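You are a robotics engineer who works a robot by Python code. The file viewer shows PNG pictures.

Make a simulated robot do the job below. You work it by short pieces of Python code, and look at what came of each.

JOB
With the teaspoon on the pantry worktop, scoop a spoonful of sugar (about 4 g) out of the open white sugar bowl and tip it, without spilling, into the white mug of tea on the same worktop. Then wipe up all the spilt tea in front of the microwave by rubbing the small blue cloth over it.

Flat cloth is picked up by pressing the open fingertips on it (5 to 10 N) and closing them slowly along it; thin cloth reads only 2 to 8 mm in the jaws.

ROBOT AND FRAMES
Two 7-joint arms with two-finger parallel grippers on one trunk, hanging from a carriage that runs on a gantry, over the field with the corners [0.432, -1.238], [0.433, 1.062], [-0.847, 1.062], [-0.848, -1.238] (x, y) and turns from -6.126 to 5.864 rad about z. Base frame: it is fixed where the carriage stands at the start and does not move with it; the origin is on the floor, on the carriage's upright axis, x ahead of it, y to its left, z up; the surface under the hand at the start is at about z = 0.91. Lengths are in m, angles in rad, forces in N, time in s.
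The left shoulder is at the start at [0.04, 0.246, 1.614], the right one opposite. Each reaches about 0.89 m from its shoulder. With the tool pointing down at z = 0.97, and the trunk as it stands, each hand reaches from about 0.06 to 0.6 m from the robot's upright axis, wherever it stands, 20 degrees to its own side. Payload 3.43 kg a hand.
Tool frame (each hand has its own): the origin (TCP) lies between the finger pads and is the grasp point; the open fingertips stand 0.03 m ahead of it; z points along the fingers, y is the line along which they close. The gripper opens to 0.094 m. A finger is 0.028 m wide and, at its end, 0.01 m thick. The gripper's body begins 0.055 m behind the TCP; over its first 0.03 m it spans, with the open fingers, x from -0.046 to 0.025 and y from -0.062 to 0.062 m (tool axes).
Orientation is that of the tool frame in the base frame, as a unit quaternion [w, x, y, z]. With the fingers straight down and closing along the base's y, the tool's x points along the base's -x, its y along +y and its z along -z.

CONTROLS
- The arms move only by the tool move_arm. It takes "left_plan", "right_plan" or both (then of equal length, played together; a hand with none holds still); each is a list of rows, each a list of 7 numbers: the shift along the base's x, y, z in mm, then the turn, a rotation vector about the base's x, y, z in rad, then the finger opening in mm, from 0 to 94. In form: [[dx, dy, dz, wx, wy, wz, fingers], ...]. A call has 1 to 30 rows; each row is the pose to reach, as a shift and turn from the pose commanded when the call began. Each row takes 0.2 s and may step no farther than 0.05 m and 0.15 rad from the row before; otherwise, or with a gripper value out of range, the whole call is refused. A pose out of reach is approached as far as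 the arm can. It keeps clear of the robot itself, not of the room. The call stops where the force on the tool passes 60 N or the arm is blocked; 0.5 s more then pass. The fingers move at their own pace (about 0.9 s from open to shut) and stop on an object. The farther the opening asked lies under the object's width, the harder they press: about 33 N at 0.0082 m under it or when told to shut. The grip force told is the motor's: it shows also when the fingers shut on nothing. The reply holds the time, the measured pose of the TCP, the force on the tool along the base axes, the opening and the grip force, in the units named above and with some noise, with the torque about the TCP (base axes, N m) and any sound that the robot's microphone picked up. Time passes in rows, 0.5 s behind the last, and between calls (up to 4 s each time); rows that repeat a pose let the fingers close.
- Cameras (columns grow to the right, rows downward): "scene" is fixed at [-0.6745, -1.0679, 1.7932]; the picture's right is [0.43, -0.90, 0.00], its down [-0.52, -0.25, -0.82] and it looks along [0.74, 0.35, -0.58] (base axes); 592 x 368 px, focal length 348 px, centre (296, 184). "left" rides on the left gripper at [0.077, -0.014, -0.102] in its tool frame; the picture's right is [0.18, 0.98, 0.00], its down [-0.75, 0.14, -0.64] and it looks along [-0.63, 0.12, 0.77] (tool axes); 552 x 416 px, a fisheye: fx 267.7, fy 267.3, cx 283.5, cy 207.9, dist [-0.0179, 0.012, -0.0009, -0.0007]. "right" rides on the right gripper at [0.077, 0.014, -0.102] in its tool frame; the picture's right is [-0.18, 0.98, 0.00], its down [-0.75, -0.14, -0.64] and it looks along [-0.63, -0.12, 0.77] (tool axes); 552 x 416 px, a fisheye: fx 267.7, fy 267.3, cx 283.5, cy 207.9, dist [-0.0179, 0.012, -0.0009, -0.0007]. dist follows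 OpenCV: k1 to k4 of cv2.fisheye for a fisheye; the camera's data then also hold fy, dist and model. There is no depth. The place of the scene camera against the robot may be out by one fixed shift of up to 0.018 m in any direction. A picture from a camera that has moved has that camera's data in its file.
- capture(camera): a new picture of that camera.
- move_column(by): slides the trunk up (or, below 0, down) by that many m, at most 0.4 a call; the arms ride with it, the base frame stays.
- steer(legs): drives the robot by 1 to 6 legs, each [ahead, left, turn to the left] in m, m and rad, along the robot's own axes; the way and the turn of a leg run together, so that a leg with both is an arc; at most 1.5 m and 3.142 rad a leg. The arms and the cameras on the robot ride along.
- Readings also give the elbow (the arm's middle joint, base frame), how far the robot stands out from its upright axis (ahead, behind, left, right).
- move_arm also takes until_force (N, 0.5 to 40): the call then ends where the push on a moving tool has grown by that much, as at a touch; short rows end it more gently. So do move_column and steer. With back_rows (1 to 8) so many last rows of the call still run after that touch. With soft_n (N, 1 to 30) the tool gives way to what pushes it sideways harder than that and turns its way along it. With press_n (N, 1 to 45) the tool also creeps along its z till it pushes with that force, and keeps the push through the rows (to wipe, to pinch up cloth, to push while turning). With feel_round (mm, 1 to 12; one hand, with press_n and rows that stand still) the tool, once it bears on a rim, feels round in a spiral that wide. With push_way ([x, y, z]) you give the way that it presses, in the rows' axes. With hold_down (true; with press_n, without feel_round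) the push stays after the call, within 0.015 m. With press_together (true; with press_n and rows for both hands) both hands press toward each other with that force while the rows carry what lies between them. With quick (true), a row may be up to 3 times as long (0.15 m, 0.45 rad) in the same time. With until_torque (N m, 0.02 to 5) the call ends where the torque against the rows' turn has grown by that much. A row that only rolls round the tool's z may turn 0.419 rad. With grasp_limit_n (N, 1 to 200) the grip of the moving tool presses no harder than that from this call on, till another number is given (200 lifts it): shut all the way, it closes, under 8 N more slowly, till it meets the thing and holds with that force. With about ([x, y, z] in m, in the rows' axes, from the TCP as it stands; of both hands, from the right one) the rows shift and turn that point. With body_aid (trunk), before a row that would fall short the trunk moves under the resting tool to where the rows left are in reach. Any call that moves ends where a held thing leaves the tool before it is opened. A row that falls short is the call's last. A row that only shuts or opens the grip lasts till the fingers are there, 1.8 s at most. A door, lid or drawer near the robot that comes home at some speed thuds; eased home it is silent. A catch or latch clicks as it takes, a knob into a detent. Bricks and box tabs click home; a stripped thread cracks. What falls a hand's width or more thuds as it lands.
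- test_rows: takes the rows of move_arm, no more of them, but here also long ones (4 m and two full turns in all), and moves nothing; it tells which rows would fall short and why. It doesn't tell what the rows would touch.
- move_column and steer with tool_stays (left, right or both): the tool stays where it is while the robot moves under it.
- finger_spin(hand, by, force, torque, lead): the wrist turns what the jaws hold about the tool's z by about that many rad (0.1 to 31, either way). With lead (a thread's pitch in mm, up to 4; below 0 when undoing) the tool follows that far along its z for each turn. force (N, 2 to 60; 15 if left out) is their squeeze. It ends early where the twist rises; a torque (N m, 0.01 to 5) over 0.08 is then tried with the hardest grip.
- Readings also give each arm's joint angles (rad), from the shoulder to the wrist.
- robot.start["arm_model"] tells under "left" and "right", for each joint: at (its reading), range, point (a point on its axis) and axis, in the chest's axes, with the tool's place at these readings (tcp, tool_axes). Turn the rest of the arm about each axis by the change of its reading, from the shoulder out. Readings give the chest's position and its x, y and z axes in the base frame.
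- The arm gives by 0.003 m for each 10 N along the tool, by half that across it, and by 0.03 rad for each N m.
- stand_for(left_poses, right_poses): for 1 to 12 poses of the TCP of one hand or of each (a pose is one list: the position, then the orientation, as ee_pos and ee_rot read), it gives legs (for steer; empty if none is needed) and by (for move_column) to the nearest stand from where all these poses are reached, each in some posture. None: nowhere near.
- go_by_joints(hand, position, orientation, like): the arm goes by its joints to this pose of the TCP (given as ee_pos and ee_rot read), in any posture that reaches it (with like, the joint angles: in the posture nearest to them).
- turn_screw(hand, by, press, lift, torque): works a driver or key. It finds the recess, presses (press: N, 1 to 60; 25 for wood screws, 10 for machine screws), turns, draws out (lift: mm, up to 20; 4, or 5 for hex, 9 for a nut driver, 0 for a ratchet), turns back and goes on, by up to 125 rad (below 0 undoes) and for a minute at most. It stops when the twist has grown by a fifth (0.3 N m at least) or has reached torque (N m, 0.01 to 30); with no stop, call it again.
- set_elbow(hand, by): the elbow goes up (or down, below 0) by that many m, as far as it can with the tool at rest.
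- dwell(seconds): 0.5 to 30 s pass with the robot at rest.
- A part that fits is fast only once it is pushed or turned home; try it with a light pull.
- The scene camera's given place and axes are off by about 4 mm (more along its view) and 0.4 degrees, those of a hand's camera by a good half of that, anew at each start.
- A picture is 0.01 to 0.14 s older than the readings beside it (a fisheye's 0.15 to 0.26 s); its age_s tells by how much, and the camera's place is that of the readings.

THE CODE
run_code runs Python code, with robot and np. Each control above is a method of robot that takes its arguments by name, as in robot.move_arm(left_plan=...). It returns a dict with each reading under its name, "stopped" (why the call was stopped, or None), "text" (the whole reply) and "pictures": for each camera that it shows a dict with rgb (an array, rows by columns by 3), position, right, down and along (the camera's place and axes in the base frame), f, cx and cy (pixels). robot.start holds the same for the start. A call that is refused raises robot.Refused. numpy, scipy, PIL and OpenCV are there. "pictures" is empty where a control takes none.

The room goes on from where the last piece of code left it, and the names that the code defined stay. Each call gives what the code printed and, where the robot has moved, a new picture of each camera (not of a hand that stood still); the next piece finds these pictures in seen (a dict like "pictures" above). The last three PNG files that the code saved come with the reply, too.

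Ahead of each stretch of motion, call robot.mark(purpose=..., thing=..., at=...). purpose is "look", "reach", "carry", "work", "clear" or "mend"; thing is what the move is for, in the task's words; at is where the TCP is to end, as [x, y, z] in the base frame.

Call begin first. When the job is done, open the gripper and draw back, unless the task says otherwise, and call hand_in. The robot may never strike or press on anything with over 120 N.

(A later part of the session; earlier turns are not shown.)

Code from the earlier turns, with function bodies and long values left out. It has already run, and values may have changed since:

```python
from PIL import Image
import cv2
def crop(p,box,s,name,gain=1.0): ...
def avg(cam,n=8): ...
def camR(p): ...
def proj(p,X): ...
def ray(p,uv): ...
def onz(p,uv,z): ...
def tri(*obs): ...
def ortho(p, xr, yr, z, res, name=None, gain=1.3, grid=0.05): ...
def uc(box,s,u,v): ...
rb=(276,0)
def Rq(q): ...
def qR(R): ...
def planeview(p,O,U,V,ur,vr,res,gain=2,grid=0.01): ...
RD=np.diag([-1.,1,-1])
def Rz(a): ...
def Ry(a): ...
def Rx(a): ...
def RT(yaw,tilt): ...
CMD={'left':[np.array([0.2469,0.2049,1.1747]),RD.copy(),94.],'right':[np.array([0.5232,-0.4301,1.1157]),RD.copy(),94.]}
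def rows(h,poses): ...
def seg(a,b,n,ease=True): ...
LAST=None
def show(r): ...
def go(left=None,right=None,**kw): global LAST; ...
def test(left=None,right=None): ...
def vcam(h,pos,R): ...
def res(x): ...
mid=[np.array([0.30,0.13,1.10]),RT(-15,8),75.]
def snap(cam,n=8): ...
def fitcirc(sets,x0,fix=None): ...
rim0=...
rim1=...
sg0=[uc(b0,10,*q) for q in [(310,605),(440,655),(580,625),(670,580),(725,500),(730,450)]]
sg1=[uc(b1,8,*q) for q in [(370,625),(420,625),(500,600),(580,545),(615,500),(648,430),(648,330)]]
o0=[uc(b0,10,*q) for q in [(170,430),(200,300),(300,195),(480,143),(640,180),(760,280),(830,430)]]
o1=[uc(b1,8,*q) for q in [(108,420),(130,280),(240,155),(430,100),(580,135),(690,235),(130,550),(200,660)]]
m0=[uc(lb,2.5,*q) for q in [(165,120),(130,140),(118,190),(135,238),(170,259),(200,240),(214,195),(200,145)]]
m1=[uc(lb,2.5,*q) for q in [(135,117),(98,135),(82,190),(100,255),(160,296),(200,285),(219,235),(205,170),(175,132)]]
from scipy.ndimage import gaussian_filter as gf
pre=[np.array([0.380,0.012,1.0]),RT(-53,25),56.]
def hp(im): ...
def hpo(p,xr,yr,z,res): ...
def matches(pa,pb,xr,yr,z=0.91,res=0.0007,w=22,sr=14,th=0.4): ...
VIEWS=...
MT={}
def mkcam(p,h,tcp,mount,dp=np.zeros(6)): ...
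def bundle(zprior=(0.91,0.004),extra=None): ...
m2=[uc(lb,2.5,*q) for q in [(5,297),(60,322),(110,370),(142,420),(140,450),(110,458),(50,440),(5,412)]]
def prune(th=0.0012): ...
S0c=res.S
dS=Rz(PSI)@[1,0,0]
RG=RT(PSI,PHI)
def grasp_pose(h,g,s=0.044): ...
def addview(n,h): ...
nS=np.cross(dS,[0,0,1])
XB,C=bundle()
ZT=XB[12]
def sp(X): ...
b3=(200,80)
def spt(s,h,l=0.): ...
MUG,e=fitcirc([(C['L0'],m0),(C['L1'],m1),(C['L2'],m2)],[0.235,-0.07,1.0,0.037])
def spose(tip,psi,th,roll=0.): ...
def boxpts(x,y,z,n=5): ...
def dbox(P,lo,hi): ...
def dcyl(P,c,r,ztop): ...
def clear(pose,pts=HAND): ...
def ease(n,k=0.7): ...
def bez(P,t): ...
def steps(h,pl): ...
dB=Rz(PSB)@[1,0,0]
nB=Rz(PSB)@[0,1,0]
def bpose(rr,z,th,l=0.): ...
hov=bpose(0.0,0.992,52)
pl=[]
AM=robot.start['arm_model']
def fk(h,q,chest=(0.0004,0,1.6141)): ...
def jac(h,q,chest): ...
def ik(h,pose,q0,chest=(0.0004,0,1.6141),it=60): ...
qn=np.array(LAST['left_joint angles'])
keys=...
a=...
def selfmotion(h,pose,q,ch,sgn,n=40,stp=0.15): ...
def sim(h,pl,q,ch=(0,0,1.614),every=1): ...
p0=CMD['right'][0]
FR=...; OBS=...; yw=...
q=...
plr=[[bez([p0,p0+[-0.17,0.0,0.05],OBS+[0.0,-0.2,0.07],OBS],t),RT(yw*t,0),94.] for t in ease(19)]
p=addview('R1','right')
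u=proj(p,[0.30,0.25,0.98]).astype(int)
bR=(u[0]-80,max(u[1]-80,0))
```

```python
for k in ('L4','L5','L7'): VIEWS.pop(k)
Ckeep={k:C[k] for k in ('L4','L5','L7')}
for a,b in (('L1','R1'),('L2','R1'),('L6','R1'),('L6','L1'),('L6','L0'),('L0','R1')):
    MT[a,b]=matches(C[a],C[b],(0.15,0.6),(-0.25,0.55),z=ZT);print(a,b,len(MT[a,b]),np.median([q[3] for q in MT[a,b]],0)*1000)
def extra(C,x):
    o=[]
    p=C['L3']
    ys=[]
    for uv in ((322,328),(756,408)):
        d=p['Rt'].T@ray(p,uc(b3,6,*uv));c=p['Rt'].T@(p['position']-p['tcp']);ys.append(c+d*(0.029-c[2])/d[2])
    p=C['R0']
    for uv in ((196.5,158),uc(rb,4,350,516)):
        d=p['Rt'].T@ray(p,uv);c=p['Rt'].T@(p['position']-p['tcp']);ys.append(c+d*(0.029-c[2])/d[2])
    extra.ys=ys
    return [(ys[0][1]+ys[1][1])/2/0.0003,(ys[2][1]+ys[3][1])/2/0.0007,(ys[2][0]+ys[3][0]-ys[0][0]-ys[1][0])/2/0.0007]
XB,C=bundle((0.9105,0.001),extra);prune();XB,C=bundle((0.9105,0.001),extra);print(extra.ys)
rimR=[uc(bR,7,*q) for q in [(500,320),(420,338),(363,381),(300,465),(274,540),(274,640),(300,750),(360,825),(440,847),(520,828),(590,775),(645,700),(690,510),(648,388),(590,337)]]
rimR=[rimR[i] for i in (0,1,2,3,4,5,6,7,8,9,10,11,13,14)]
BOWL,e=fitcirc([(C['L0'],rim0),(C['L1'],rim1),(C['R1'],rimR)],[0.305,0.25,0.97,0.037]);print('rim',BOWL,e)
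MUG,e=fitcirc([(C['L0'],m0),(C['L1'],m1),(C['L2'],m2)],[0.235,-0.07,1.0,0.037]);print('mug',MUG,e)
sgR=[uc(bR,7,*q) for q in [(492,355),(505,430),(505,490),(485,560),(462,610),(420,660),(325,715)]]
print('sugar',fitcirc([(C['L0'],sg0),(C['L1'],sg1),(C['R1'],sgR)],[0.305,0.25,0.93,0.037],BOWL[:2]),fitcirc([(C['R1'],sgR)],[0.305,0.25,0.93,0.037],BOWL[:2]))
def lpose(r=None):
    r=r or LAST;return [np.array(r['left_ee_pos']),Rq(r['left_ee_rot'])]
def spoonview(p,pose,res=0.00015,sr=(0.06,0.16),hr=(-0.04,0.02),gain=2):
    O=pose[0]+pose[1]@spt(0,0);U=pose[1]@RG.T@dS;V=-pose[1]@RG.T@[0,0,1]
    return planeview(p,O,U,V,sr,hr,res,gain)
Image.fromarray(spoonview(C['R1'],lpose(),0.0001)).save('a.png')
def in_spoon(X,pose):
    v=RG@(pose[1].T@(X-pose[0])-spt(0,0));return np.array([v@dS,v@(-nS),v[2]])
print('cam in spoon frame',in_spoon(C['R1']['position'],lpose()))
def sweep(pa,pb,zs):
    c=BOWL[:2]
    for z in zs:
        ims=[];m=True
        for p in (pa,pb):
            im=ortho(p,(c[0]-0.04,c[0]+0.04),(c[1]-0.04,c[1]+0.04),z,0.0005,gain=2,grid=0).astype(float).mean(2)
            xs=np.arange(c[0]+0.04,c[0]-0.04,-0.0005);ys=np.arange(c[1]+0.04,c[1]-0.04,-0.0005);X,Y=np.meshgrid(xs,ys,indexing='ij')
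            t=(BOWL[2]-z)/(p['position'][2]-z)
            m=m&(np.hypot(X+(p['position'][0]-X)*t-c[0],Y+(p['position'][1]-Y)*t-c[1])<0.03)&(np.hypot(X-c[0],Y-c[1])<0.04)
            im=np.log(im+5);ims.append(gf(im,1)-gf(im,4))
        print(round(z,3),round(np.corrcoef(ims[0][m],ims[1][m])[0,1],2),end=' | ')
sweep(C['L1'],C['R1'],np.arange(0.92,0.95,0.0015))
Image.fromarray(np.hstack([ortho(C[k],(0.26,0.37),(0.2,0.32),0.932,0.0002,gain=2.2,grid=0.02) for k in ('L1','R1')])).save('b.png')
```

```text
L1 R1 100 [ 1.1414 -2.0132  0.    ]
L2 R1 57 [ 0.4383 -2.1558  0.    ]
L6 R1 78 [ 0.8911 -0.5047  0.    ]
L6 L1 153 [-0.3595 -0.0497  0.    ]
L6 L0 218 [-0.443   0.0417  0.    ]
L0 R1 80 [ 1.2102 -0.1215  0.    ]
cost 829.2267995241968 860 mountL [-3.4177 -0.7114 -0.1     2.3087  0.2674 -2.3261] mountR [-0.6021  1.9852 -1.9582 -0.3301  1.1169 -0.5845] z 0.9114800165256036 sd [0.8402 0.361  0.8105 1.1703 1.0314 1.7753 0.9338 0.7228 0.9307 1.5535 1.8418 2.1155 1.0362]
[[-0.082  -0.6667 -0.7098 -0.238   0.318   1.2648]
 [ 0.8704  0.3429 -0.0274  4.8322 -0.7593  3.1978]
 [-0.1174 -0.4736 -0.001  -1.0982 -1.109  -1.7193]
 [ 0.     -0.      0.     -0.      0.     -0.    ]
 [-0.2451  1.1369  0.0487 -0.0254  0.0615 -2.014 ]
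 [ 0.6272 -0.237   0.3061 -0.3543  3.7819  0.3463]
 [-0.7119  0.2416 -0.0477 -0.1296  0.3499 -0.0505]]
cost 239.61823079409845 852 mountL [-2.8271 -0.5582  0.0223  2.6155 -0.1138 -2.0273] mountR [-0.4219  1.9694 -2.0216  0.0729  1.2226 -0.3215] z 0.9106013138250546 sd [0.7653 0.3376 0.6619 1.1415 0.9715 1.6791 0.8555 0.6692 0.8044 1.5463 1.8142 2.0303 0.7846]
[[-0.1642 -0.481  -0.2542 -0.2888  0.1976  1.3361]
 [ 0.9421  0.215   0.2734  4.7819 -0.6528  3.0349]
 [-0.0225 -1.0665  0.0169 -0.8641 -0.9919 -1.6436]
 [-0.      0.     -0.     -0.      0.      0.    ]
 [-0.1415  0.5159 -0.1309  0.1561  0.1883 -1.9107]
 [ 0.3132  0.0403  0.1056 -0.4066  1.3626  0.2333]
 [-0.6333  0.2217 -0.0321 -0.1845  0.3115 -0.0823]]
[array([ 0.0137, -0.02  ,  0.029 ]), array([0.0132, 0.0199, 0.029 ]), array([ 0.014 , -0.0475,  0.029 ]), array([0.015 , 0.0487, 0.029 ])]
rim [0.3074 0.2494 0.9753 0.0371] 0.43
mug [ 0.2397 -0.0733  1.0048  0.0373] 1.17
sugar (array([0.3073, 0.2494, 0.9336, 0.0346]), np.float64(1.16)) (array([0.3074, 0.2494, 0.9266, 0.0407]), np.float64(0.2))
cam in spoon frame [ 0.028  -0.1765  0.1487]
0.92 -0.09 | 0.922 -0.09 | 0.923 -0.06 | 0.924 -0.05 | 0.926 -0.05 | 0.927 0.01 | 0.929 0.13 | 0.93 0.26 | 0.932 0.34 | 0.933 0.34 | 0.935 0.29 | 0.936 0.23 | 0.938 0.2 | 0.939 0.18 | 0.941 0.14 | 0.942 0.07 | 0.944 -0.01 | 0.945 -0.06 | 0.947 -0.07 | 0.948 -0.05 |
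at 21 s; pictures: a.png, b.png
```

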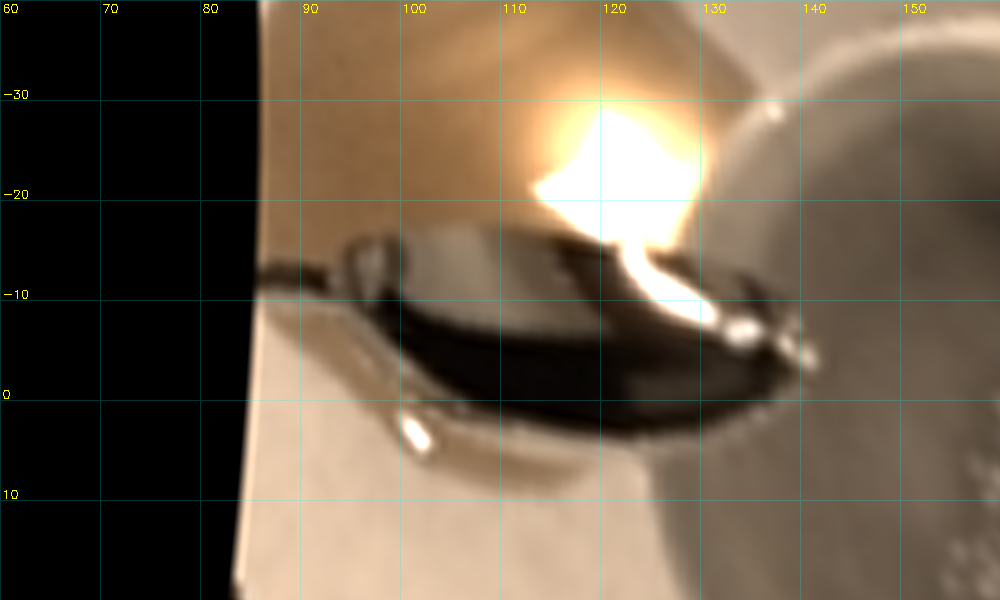

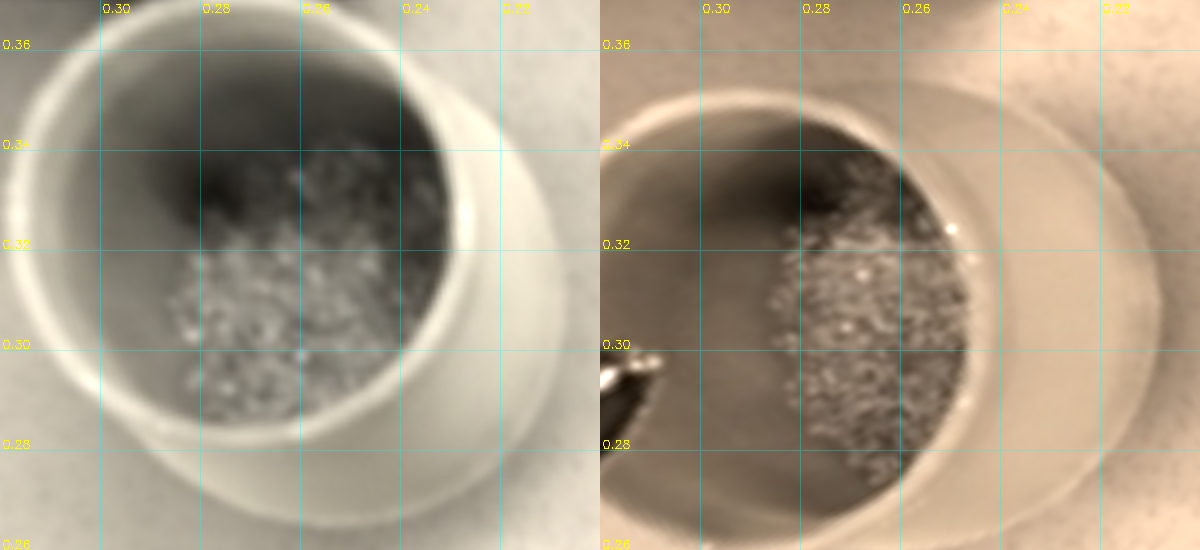

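```python
TIP=spt(0.141,0.008)
ZT=XB[12]
oR=[uc(bR,7,*q) for q in [(530,285),(450,230),(350,205),(250,225),(160,295),(100,400),(85,500),(100,600),(150,700),(230,775)]]
S1=avg('scene',16)
for k in ('position','right','down','along'): S1[k]=S0c[k]
dv=BOWL[:2]-S0c['position'][:2];dv/=np.linalg.norm(dv)
prof=np.array([[0.9106,0.028],[0.915,0.030],[0.92,0.034],[0.93,0.041],[0.94,0.045],[0.948,0.046],[0.956,0.0445],[0.965,0.040],[0.971,0.038],[0.976,0.039]])
def over(p,box,s,gain):
    im=np.clip(p['rgb'][box[1]:box[3],box[0]:box[2]]*gain,0,255).astype(np.uint8);im=cv2.resize(im,None,fx=s,fy=s,interpolation=cv2.INTER_CUBIC);raw=im.copy()
    m=np.zeros(im.shape[:2],np.uint8)
    for z in np.linspace(prof[0,0],prof[-1,0],40):
        r_=np.interp(z,prof[:,0],prof[:,1]);a=np.linspace(0,6.283,60)
        uv=(proj(p,np.c_[BOWL[0]+r_*np.cos(a),BOWL[1]+r_*np.sin(a),0*a+z])-box[:2]+.5)*s-.5
        cv2.fillPoly(m,[uv.astype(np.int32)],255)
    cv2.polylines(im,[uv.astype(np.int32)],True,(0,255,0),1)
    cv2.drawContours(im,cv2.findContours(m,cv2.RETR_EXTERNAL,cv2.CHAIN_APPROX_NONE)[0],-1,(255,0,0),1);return np.hstack([raw,im])
Image.fromarray(over(S0c,(124,138,156,170),20,1.3)).save('a.png')
for z in np.arange(0.92,0.966,0.005):
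    print(round(z,3),[round(np.median([np.hypot(*(onz(C[k],uv,z)[:2]-BOWL[:2])) for uv in o]),4) for k,o in (('L0',o0),('L1',o1),('R1',oR))],[round(np.min([np.hypot(*(onz(C[k],uv,z)[:2]-BOWL[:2])) for uv in o]),4) for k,o in (('L0',o0),('L1',o1),('R1',oR))])
Image.fromarray(over(C['R1'],(412,40,532,160),6,1.8)).save('b.png')
```

```text
0.92 [np.float64(0.0427), np.float64(0.0421), np.float64(0.0406)] [np.float64(0.0387), np.float64(0.0373), np.float64(0.0347)]
0.925 [np.float64(0.0426), np.float64(0.0424), np.float64(0.0412)] [np.float64(0.0402), np.float64(0.0393), np.float64(0.0376)]
0.93 [np.float64(0.0432), np.float64(0.043), np.float64(0.0421)] [np.float64(0.0414), np.float64(0.0413), np.float64(0.0403)]
0.935 [np.float64(0.0445), np.float64(0.0439), np.float64(0.0434)] [np.float64(0.0424), np.float64(0.0425), np.float64(0.0428)]
0.94 [np.float64(0.0447), np.float64(0.0444), np.float64(0.0454)] [np.float64(0.0431), np.float64(0.0437), np.float64(0.0443)]
0.945 [np.float64(0.0449), np.float64(0.045), np.float64(0.0461)] [np.float64(0.0434), np.float64(0.0435), np.float64(0.044)]
0.95 [np.float64(0.0459), np.float64(0.0457), np.float64(0.0478)] [np.float64(0.0439), np.float64(0.0426), np.float64(0.0429)]
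0.955 [np.float64(0.0471), np.float64(0.0468), np.float64(0.0497)] [np.float64(0.0435), np.float64(0.0419), np.float64(0.0417)]
0.96 [np.float64(0.0483), np.float64(0.048), np.float64(0.0518)] [np.float64(0.0429), np.float64(0.0415), np.float64(0.0408)]
0.965 [np.float64(0.0496), np.float64(0.0492), np.float64(0.054)] [np.float64(0.0425), np.float64(0.0413), np.float64(0.0405)]
at 21 s; pictures: a.png, b.png
```

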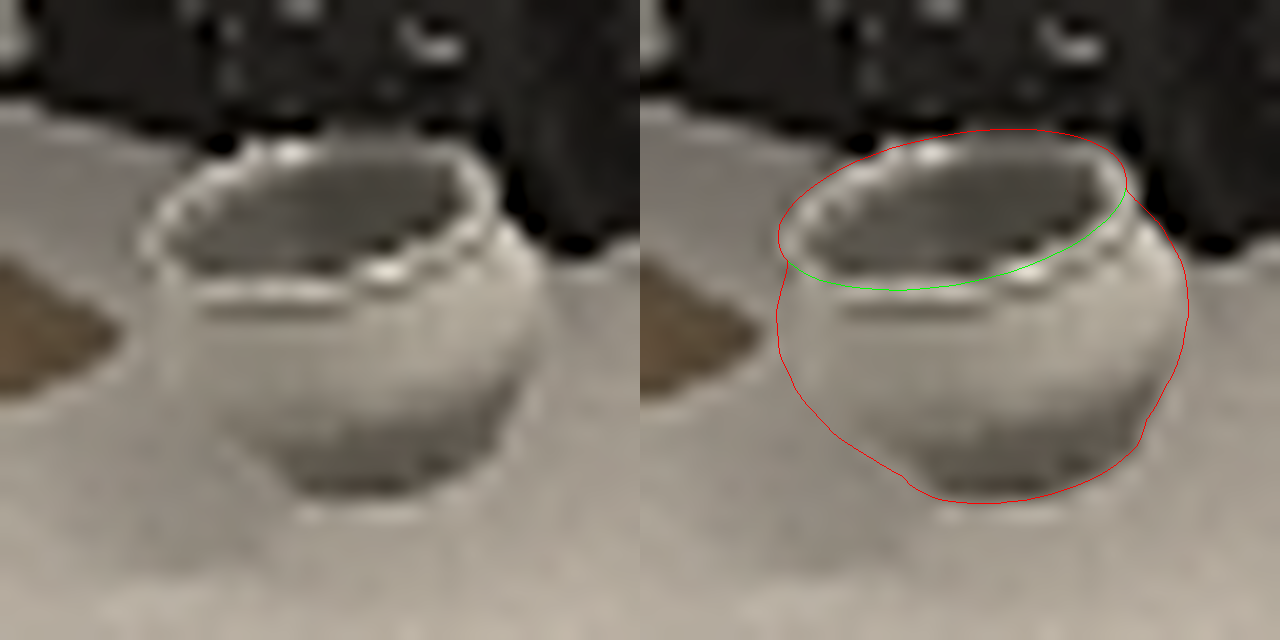

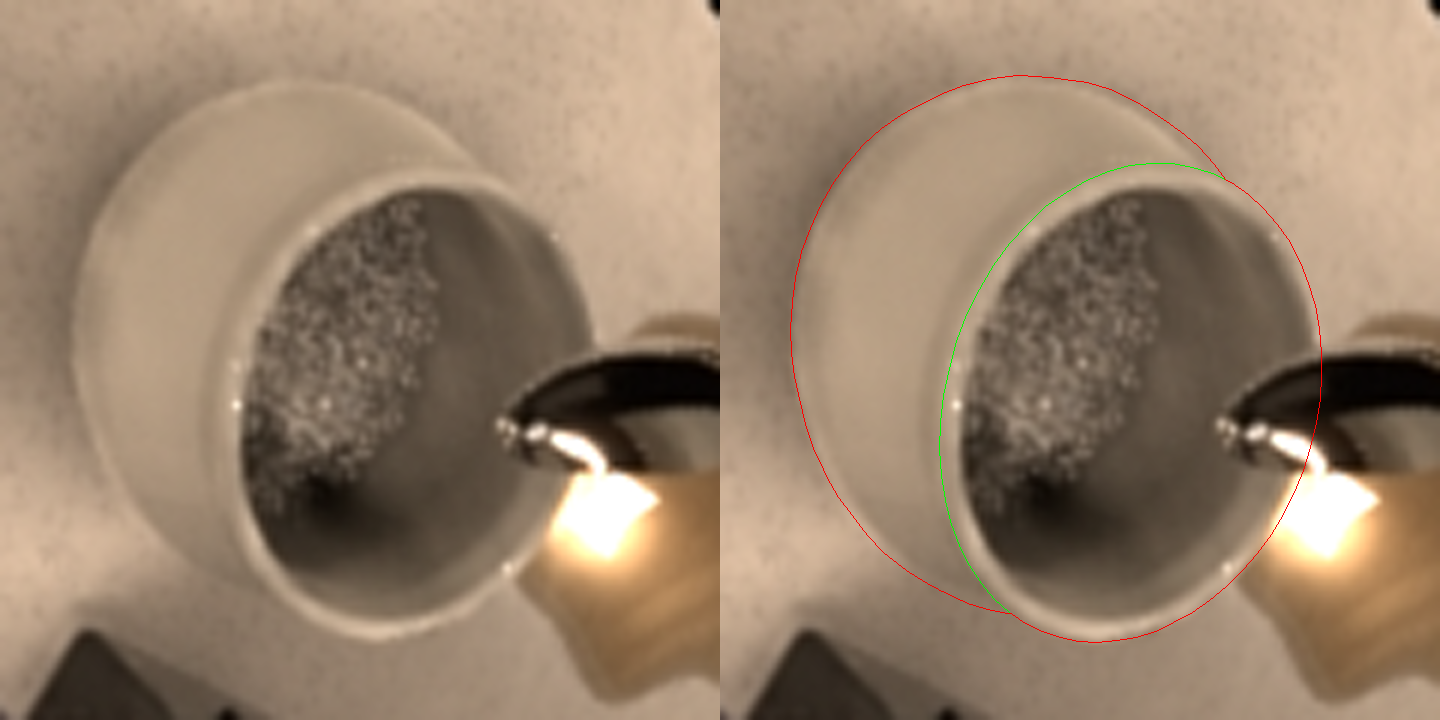

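```python
under=np.array([[30,12],[42.5,-0.5],[50,6.2],[60,8],[75,10],[88,10.7],[95,8],[100,4],[108,0.8],[116,0],[126,1],[135,4],[141,7.5]])/1000
und=np.vstack([np.linspace(a,b,12) for a,b in zip(under[:-1],under[1:])])
inner=np.array([[0,0.9155],[0.022,0.9155],[0.026,0.917],[0.030,0.921],[0.0335,0.925],[0.0365,0.93],[0.039,0.935],[0.0405,0.94],[0.041,0.946],[0.040,0.955],[0.037,0.963],[0.0345,0.971],[0.0353,0.9755],[0.037,0.9768],[0.0388,0.9755],[0.038,0.97]])
inn=np.vstack([np.linspace(a,b,10) for a,b in zip(inner[:-1],inner[1:])])
def sp2d(rr,z,th):
    c,s=np.cos(np.radians(th)),np.sin(np.radians(th));d=und-[0.141,0.008]
    return np.c_[rr+d[:,0]*c+d[:,1]*s,z-d[:,0]*s+d[:,1]*c]
from scipy.spatial.distance import cdist
def thmin(rr,z,mg=0.0025):
    for th in np.arange(80,-20,-0.25):
        if cdist(sp2d(rr,z,th),inn[60:]*[-1,1]).min()<mg: return th
    return -20
way=[(0.001,0.921),(0.008,0.9205),(0.015,0.9205),(0.022,0.921),(0.027,0.923),(0.032,0.929),(0.036,0.937),(0.038,0.945),(0.037,0.953),(0.034,0.961),(0.031,0.969),(0.029,0.977),(0.026,0.988)]
for w in way:
    t=thmin(*w);print(w,t,round(cdist(sp2d(*w,max(t,0)),inn).min()*1000,1),clear(bpose(*w,max(t,0))))
im=np.full((800,1000,3),255,np.uint8)
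def px(P): return np.c_[600+P[:,0]*6000,780-(P[:,1]-0.91)*6000].astype(np.int32)
for P in (inn,inn*[-1,1]): cv2.polylines(im,[px(P)],False,(0,0,0),2)
cv2.polylines(im,[px(np.array([[-0.038,0.934],[0.038,0.934]]))],False,(200,150,0),1)
for w in way: cv2.polylines(im,[px(sp2d(*w,max(0,thmin(*w))))],False,(0,0,255),1)
Image.fromarray(im).save('a.png')
```

```text
(0.001, 0.921) 56.5 5.3 [ 20.  13.  84.  14. 246.]
(0.008, 0.9205) 52.5 4.7 [ 33.  17.  84.  11. 246.]
(0.015, 0.9205) 48.75 4.7 [ 44.  20.  84.   8. 245.]
(0.022, 0.921) 45.0 4.9 [ 50.  24.  84.   6. 245.]
(0.027, 0.923) 42.0 3.5 [ 56.  27.  85.   6. 245.]
(0.032, 0.929) 36.75 3.4 [ 64.  35.  87.   5. 246.]
(0.036, 0.937) 30.5 3.6 [ 75.  46.  90.   4. 247.]
(0.038, 0.945) 24.75 3.1 [ 86.  57.  94.   5. 248.]
(0.037, 0.953) 19.25 3.4 [ 97.  70. 101.   6. 249.]
(0.034, 0.961) 13.5 3.8 [103.  85. 110.   8. 251.]
(0.031, 0.969) 7.25 4.2 [109.  99. 119.   9. 254.]
(0.029, 0.977) 0.25 6.4 [112. 103. 123.  10. 255.]
(0.026, 0.988) -10.0 15.2 [115. 100. 125.  20. 259.]
at 21 s; pictures: a.png
```

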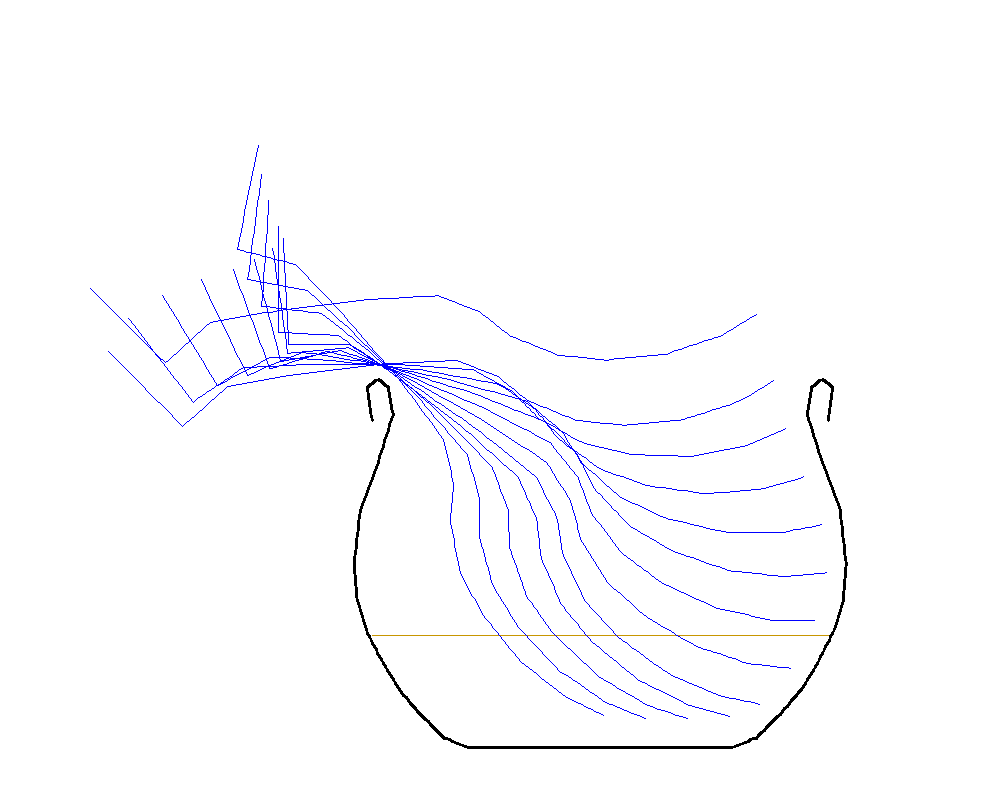

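```python
def go(left=None,right=None,**kw):
    global LAST
    a={};old={h:CMD[h] for h in CMD}
    if left is not None: a['left_plan']=rows('left',left)
    if right is not None: a['right_plan']=rows('right',right)
    r=robot.move_arm(**a,**kw);LAST=r
    for h,pl in (('left',left),('right',right)):
        if pl is None: continue
        CMD[h]=[np.array(pl[-1][0]),pl[-1][1],pl[-1][2]]
        if r['stopped']:
            q=[old[h]]+pl;fine=[k for a_,b_ in zip(q[:-1],q[1:]) for k in seg(a_,b_,50,False)]
            pm,Rm=np.array(r[h+'_ee_pos']),Rq(r[h+'_ee_rot'])
            CMD[h]=min(fine,key=lambda k:np.sum((k[0]-pm)**2)+0.005*np.sum((k[1]-Rm)**2))
    show(r);return r
dn=[(-0.0005,0.984,52.5),(-0.001,0.974,53.5),(-0.002,0.964,54.5),(-0.003,0.954,55.5),(-0.004,0.945,57),(-0.0045,0.938,58),(-0.004,0.933,58.3),(-0.003,0.929,58.2),(-0.002,0.926,58),(-0.0005,0.923,57.5),(0.001,0.9215,57)]
for w in dn: print(w,round(cdist(sp2d(*w),np.vstack([inn,inn*[-1,1]])).min()*1000,1),clear(bpose(*w)))
pl=[bpose(*w) for w in dn];test(left=pl)
robot.mark(purpose='work',thing='scoop sugar with the teaspoon',at=[float(x) for x in bpose(0.024,0.995,0)[0]])
r=go(left=pl,until_force=3.5)
def rview(n=8): 
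    p=avg('right',n)
    for k in ('position','right','down','along'): p[k]=C['R1'][k]
    return p
def bowlview(p,res=0.00015,gain=2.2): return planeview(p,[*BOWL[:2],0],dB,[0,0,-1],(-0.075,0.065),(-1.03,-0.89),res,gain)
def tipnow():
    P=lpose();X=P[0]+P[1]@TIP;return np.round([(X[:2]-BOWL[:2])@dB[:2],(X[:2]-BOWL[:2])@nB[:2],X[2]],4)
p=rview();Image.fromarray(bowlview(p)).save('a.png');print(tipnow())
crop(avg('left'),(200,80,380,240),6,'b.png',1.6)
```

```text
(-0.0005, 0.984, 52.5) 25.7 [ 46.  51.  84.  74. 269.]
(-0.001, 0.974, 53.5) 18.9 [ 43.  42.  84.  65. 264.]
(-0.002, 0.964, 54.5) 12.7 [ 40.  34.  84.  56. 260.]
(-0.003, 0.954, 55.5) 7.8 [ 37.  27.  84.  46. 256.]
(-0.004, 0.945, 57) 5.8 [ 29.  22.  84.  38. 253.]
(-0.0045, 0.938, 58) 4.9 [ 23.  18.  84.  32. 251.]
(-0.004, 0.933, 58.3) 6.1 [ 20.  16.  84.  27. 249.]
(-0.003, 0.929, 58.2) 5.5 [ 18.  14.  84.  23. 248.]
(-0.002, 0.926, 58) 4.4 [ 18.  13.  84.  20. 247.]
(-0.0005, 0.923, 57.5) 3.3 [ 17.  12.  84.  16. 247.]
(0.001, 0.9215, 57) 3.1 [ 18.  12.  84.  15. 246.]
every row is in reach
stopped: None t 24.3 base [0.0006, 0.0006, 0.002] chest [0.0009, -0.0009, 1.6135]
left pos [0.2705, 0.2556, 1.0245] err mm [ 1.2 -0.6  0.7] rot err deg [-0.  -0.   0.2] F [0.8, 0.2, 0.1] M [-0.04, 0.0, -0.03] gap 0.0062 33.5 
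   q [0.77, 0.784, -1.602, 1.651, -1.203, -0.438, 2.208] elbow [0.2248, 0.4617, 1.4241]
right pos [0.3915, 0.0893, 1.0653] err mm [ 1.5 -0.7  0.3] rot err deg [-0.1  0.1  0. ] F [1.0, -0.9, -0.7] M [0.02, 0.04, 0.02] gap 0.094 0.1 
   q [1.021, -0.148, -1.756, 1.016, -1.194, -0.408, 2.222] elbow [0.3202, -0.168, 1.4371]
  | left joints allow a turn about the tool's z of: [5.585, -0.873]
[ 0.0023 -0.0003  0.9222]
at 29 s; pictures: scene, left, a.png, b.png
```

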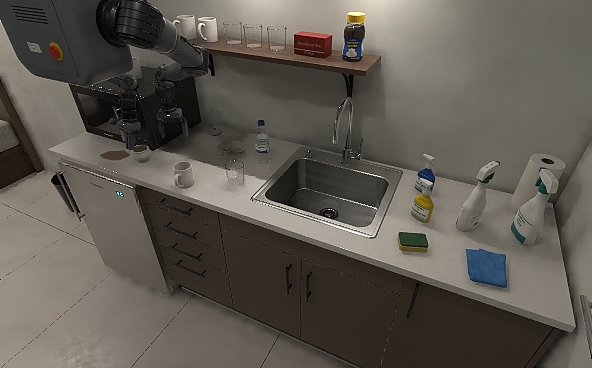

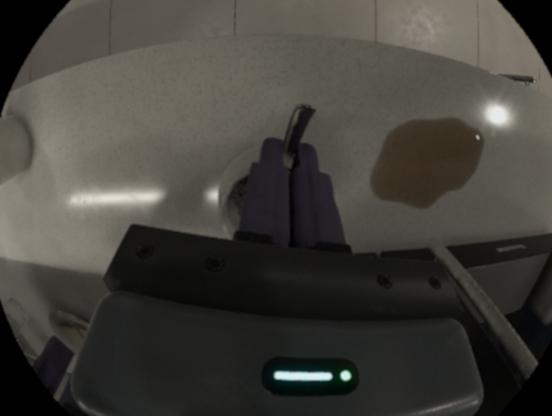

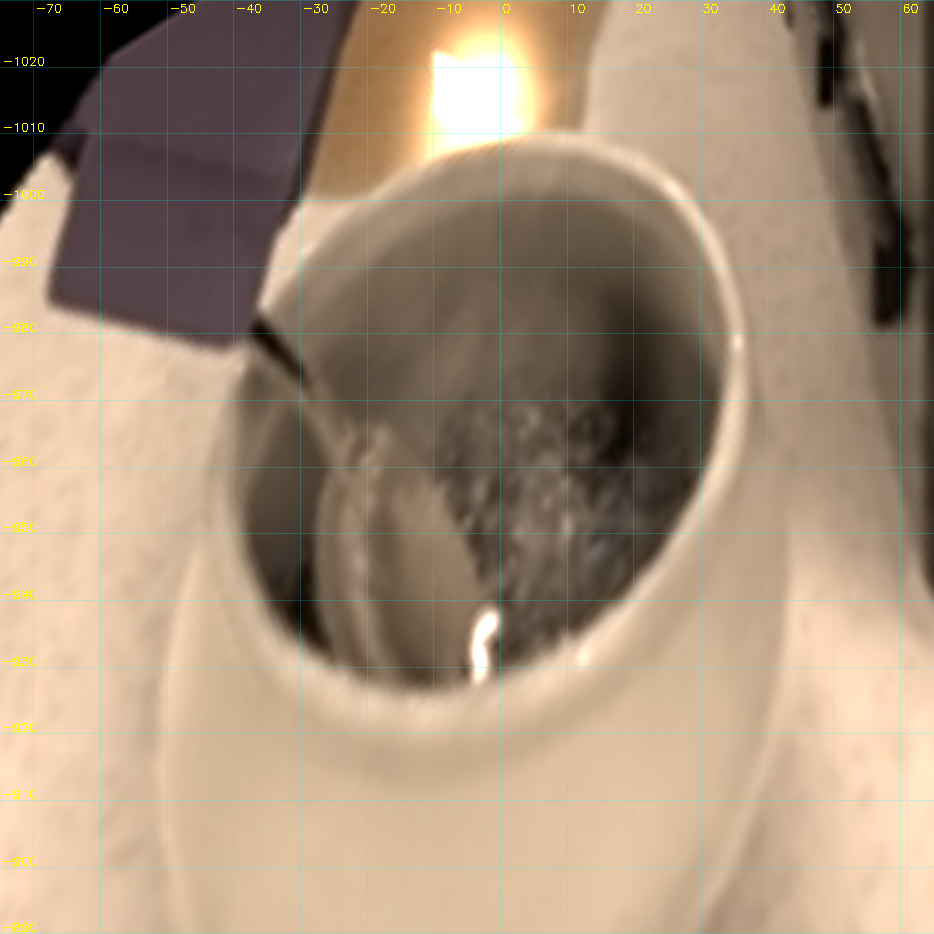

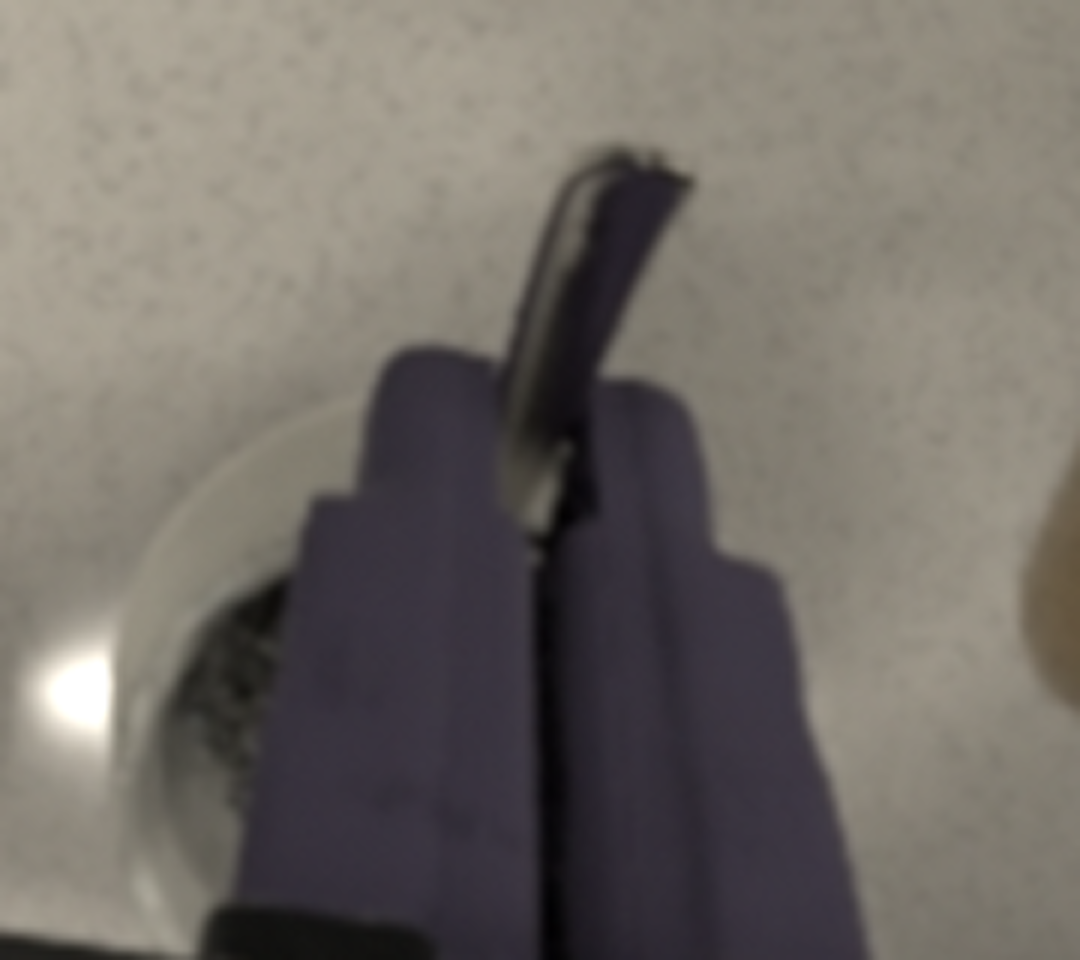

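```python
fw=[(0.003,0.921,56),(0.006,0.9205,54),(0.009,0.9203,52.3),(0.012,0.9202,50.6),(0.015,0.9202,49),(0.018,0.9203,47.4),(0.021,0.9206,45.8),(0.0235,0.9213,44.2),(0.0255,0.9223,43)]
r=go(left=[bpose(*w) for w in fw],until_force=3.5)
p=rview();Image.fromarray(bowlview(p,gain=2.6)).save('a.png');print(tipnow())
crop(avg('left'),(200,80,380,240),6,'b.png',1.6)
```

```text
stopped: None t 35.8 base [0.0006, 0.0006, 0.002] chest [0.001, -0.0008, 1.6136]
left pos [0.2694, 0.2559, 1.0125] err mm [-0.8 -0.1  0.5] rot err deg [-0.1  0.2  0. ] F [0.6, -0.5, 2.0] M [0.02, -0.04, -0.01] gap 0.0062 32.6 
   q [0.686, 0.901, -1.628, 1.787, -0.873, -0.642, 2.059] elbow [0.1835, 0.4927, 1.4308]
right pos [0.3916, 0.0894, 1.0654] err mm [ 1.6 -0.6  0.4] rot err deg [-0.1  0.1  0. ] F [0.7, -0.1, 0.2] M [0.01, 0.0, 0.0] gap 0.094 0.1 
   q [1.021, -0.148, -1.756, 1.016, -1.192, -0.408, 2.222] elbow [0.3202, -0.168, 1.4371]
  | left joints allow a turn about the tool's z of: [5.411, -1.047]
[ 0.0245 -0.0004  0.9227]
at 41 s; pictures: scene, left, a.png, b.png
```

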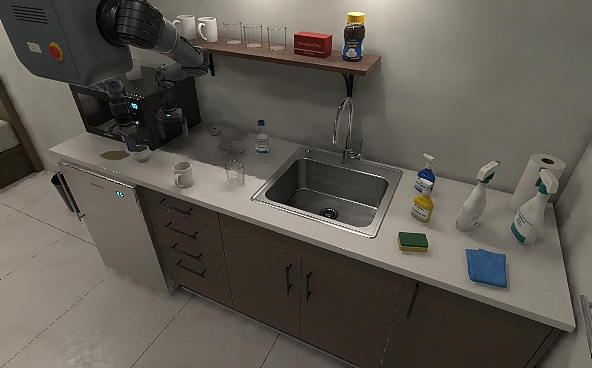

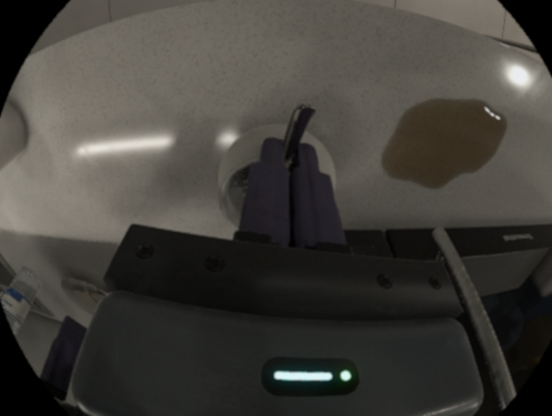

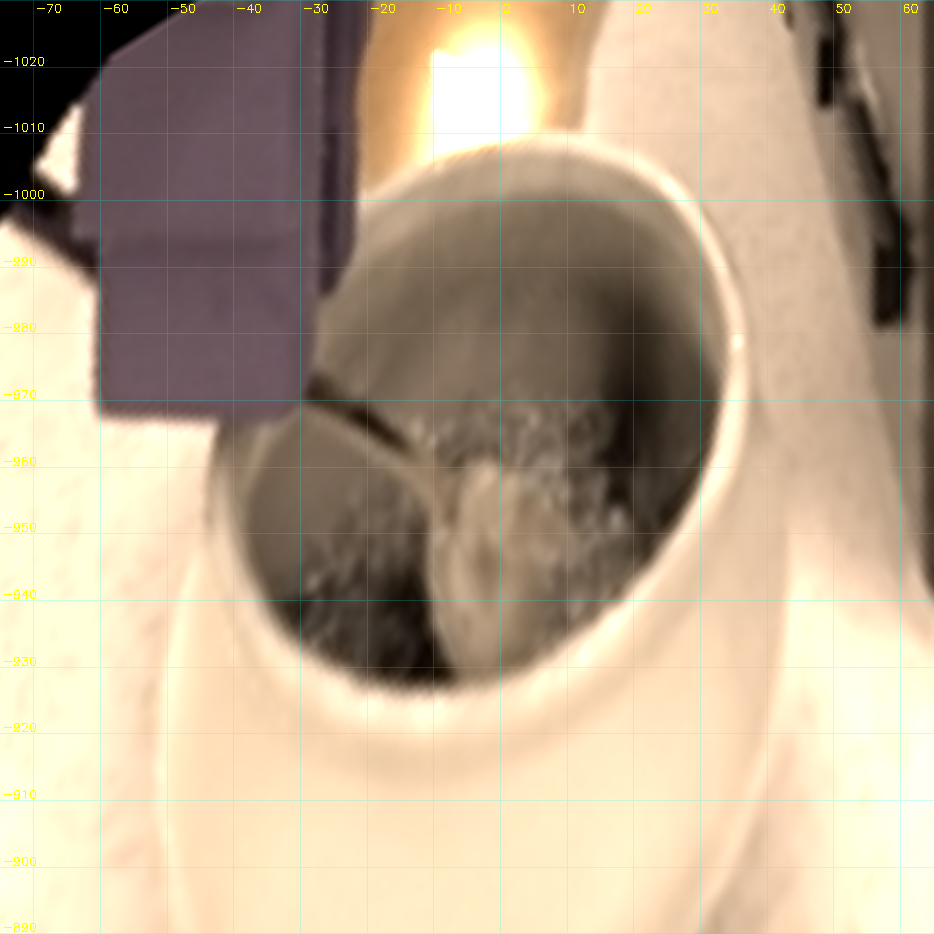

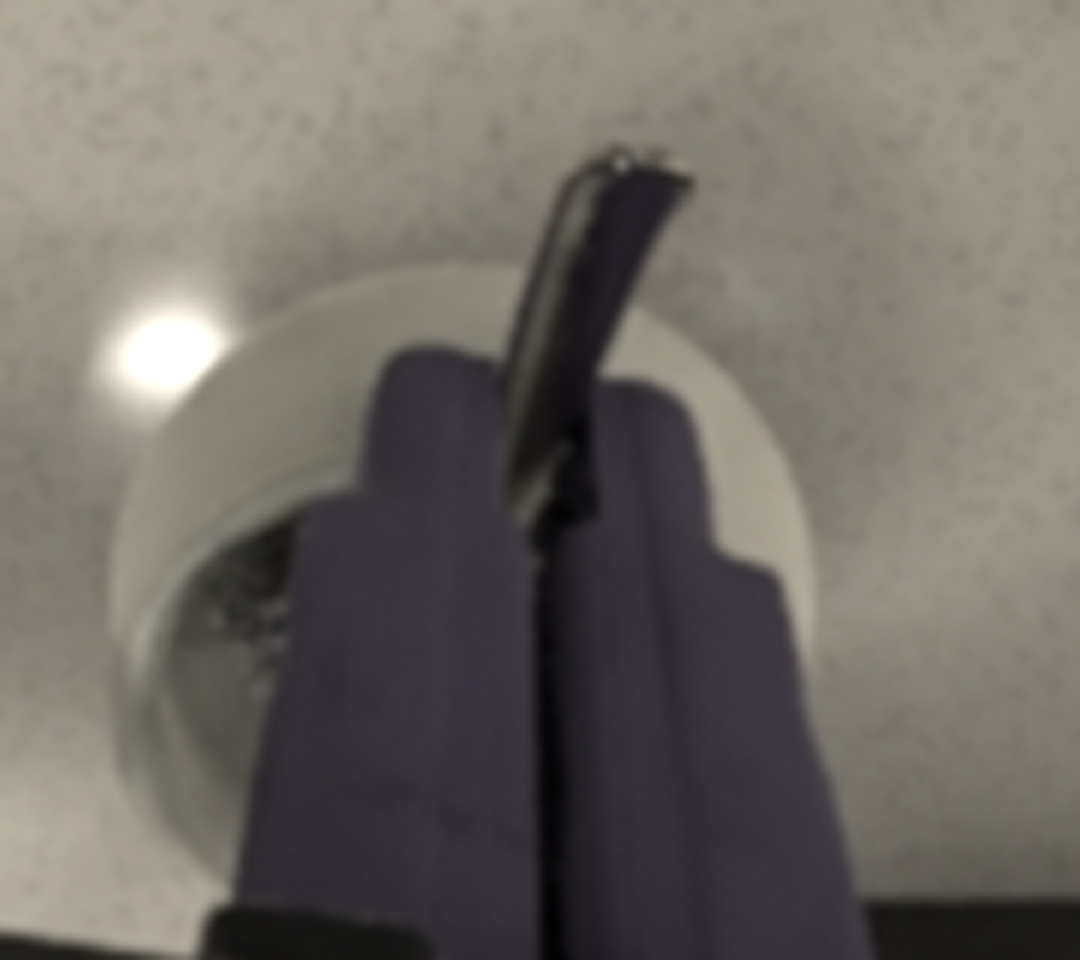

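```python
up=[(0.028,0.9238),(0.031,0.9268),(0.034,0.9312),(0.0365,0.9368),(0.038,0.943),(0.0378,0.950),(0.0358,0.957),(0.0328,0.964),(0.030,0.970),(0.028,0.975),(0.0265,0.979),(0.026,0.981)]
up=[(a,b,max(0,thmin(a,b))) for a,b in up];print(up)
r=go(left=[bpose(*w) for w in up])
p=rview();Image.fromarray(bowlview(p,gain=2.2)).save('a.png');print(tipnow())
Image.fromarray(spoonview(p,lpose(),0.0001,hr=(-0.045,0.02),gain=2.2)).save('c.png');F1=(p,lpose())
crop(avg('left'),(200,80,380,240),6,'b.png',1.6)
```

```text
[(0.028, 0.9238, np.float64(41.25)), (0.031, 0.9268, np.float64(38.25)), (0.034, 0.9312, np.float64(34.75)), (0.0365, 0.9368, np.float64(30.5)), (0.038, 0.943, np.float64(26.0)), (0.0378, 0.95, np.float64(21.25)), (0.0358, 0.957, np.float64(16.5)), (0.0328, 0.964, np.float64(11.25)), (0.03, 0.97, np.float64(6.25)), (0.028, 0.975, np.float64(1.75)), (0.0265, 0.979, 0), (0.026, 0.981, 0)]
stopped: None t 47.9 base [0.0006, 0.0006, 0.002] chest [0.0009, -0.0009, 1.6132]
left pos [0.2253, 0.2643, 1.0032] err mm [-1.9  0.7 -0.2] rot err deg [-0.1 -0.1 -0.1] F [-0.1, 0.4, -0.1] M [0.0, 0.0, -0.01] gap 0.0062 32.7 
   q [0.361, 0.935, -2.053, 1.768, 0.986, -0.59, 1.014] elbow [0.1055, 0.503, 1.3982]
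right pos [0.3915, 0.0894, 1.0654] err mm [ 1.5 -0.6  0.4] rot err deg [-0.1  0.1  0. ] F [-0.5, -1.0, -0.5] M [-0.02, 0.02, -0.02] gap 0.094 0.1 
   q [1.023, -0.148, -1.756, 1.016, -1.194, -0.408, 2.222] elbow [0.3202, -0.168, 1.4371]
  | left joints allow a turn about the tool's z of: [4.189, -2.094]
[0.0241 0.0002 0.9811]
at 48 s; pictures: scene, left, a.png, c.png, b.png
```

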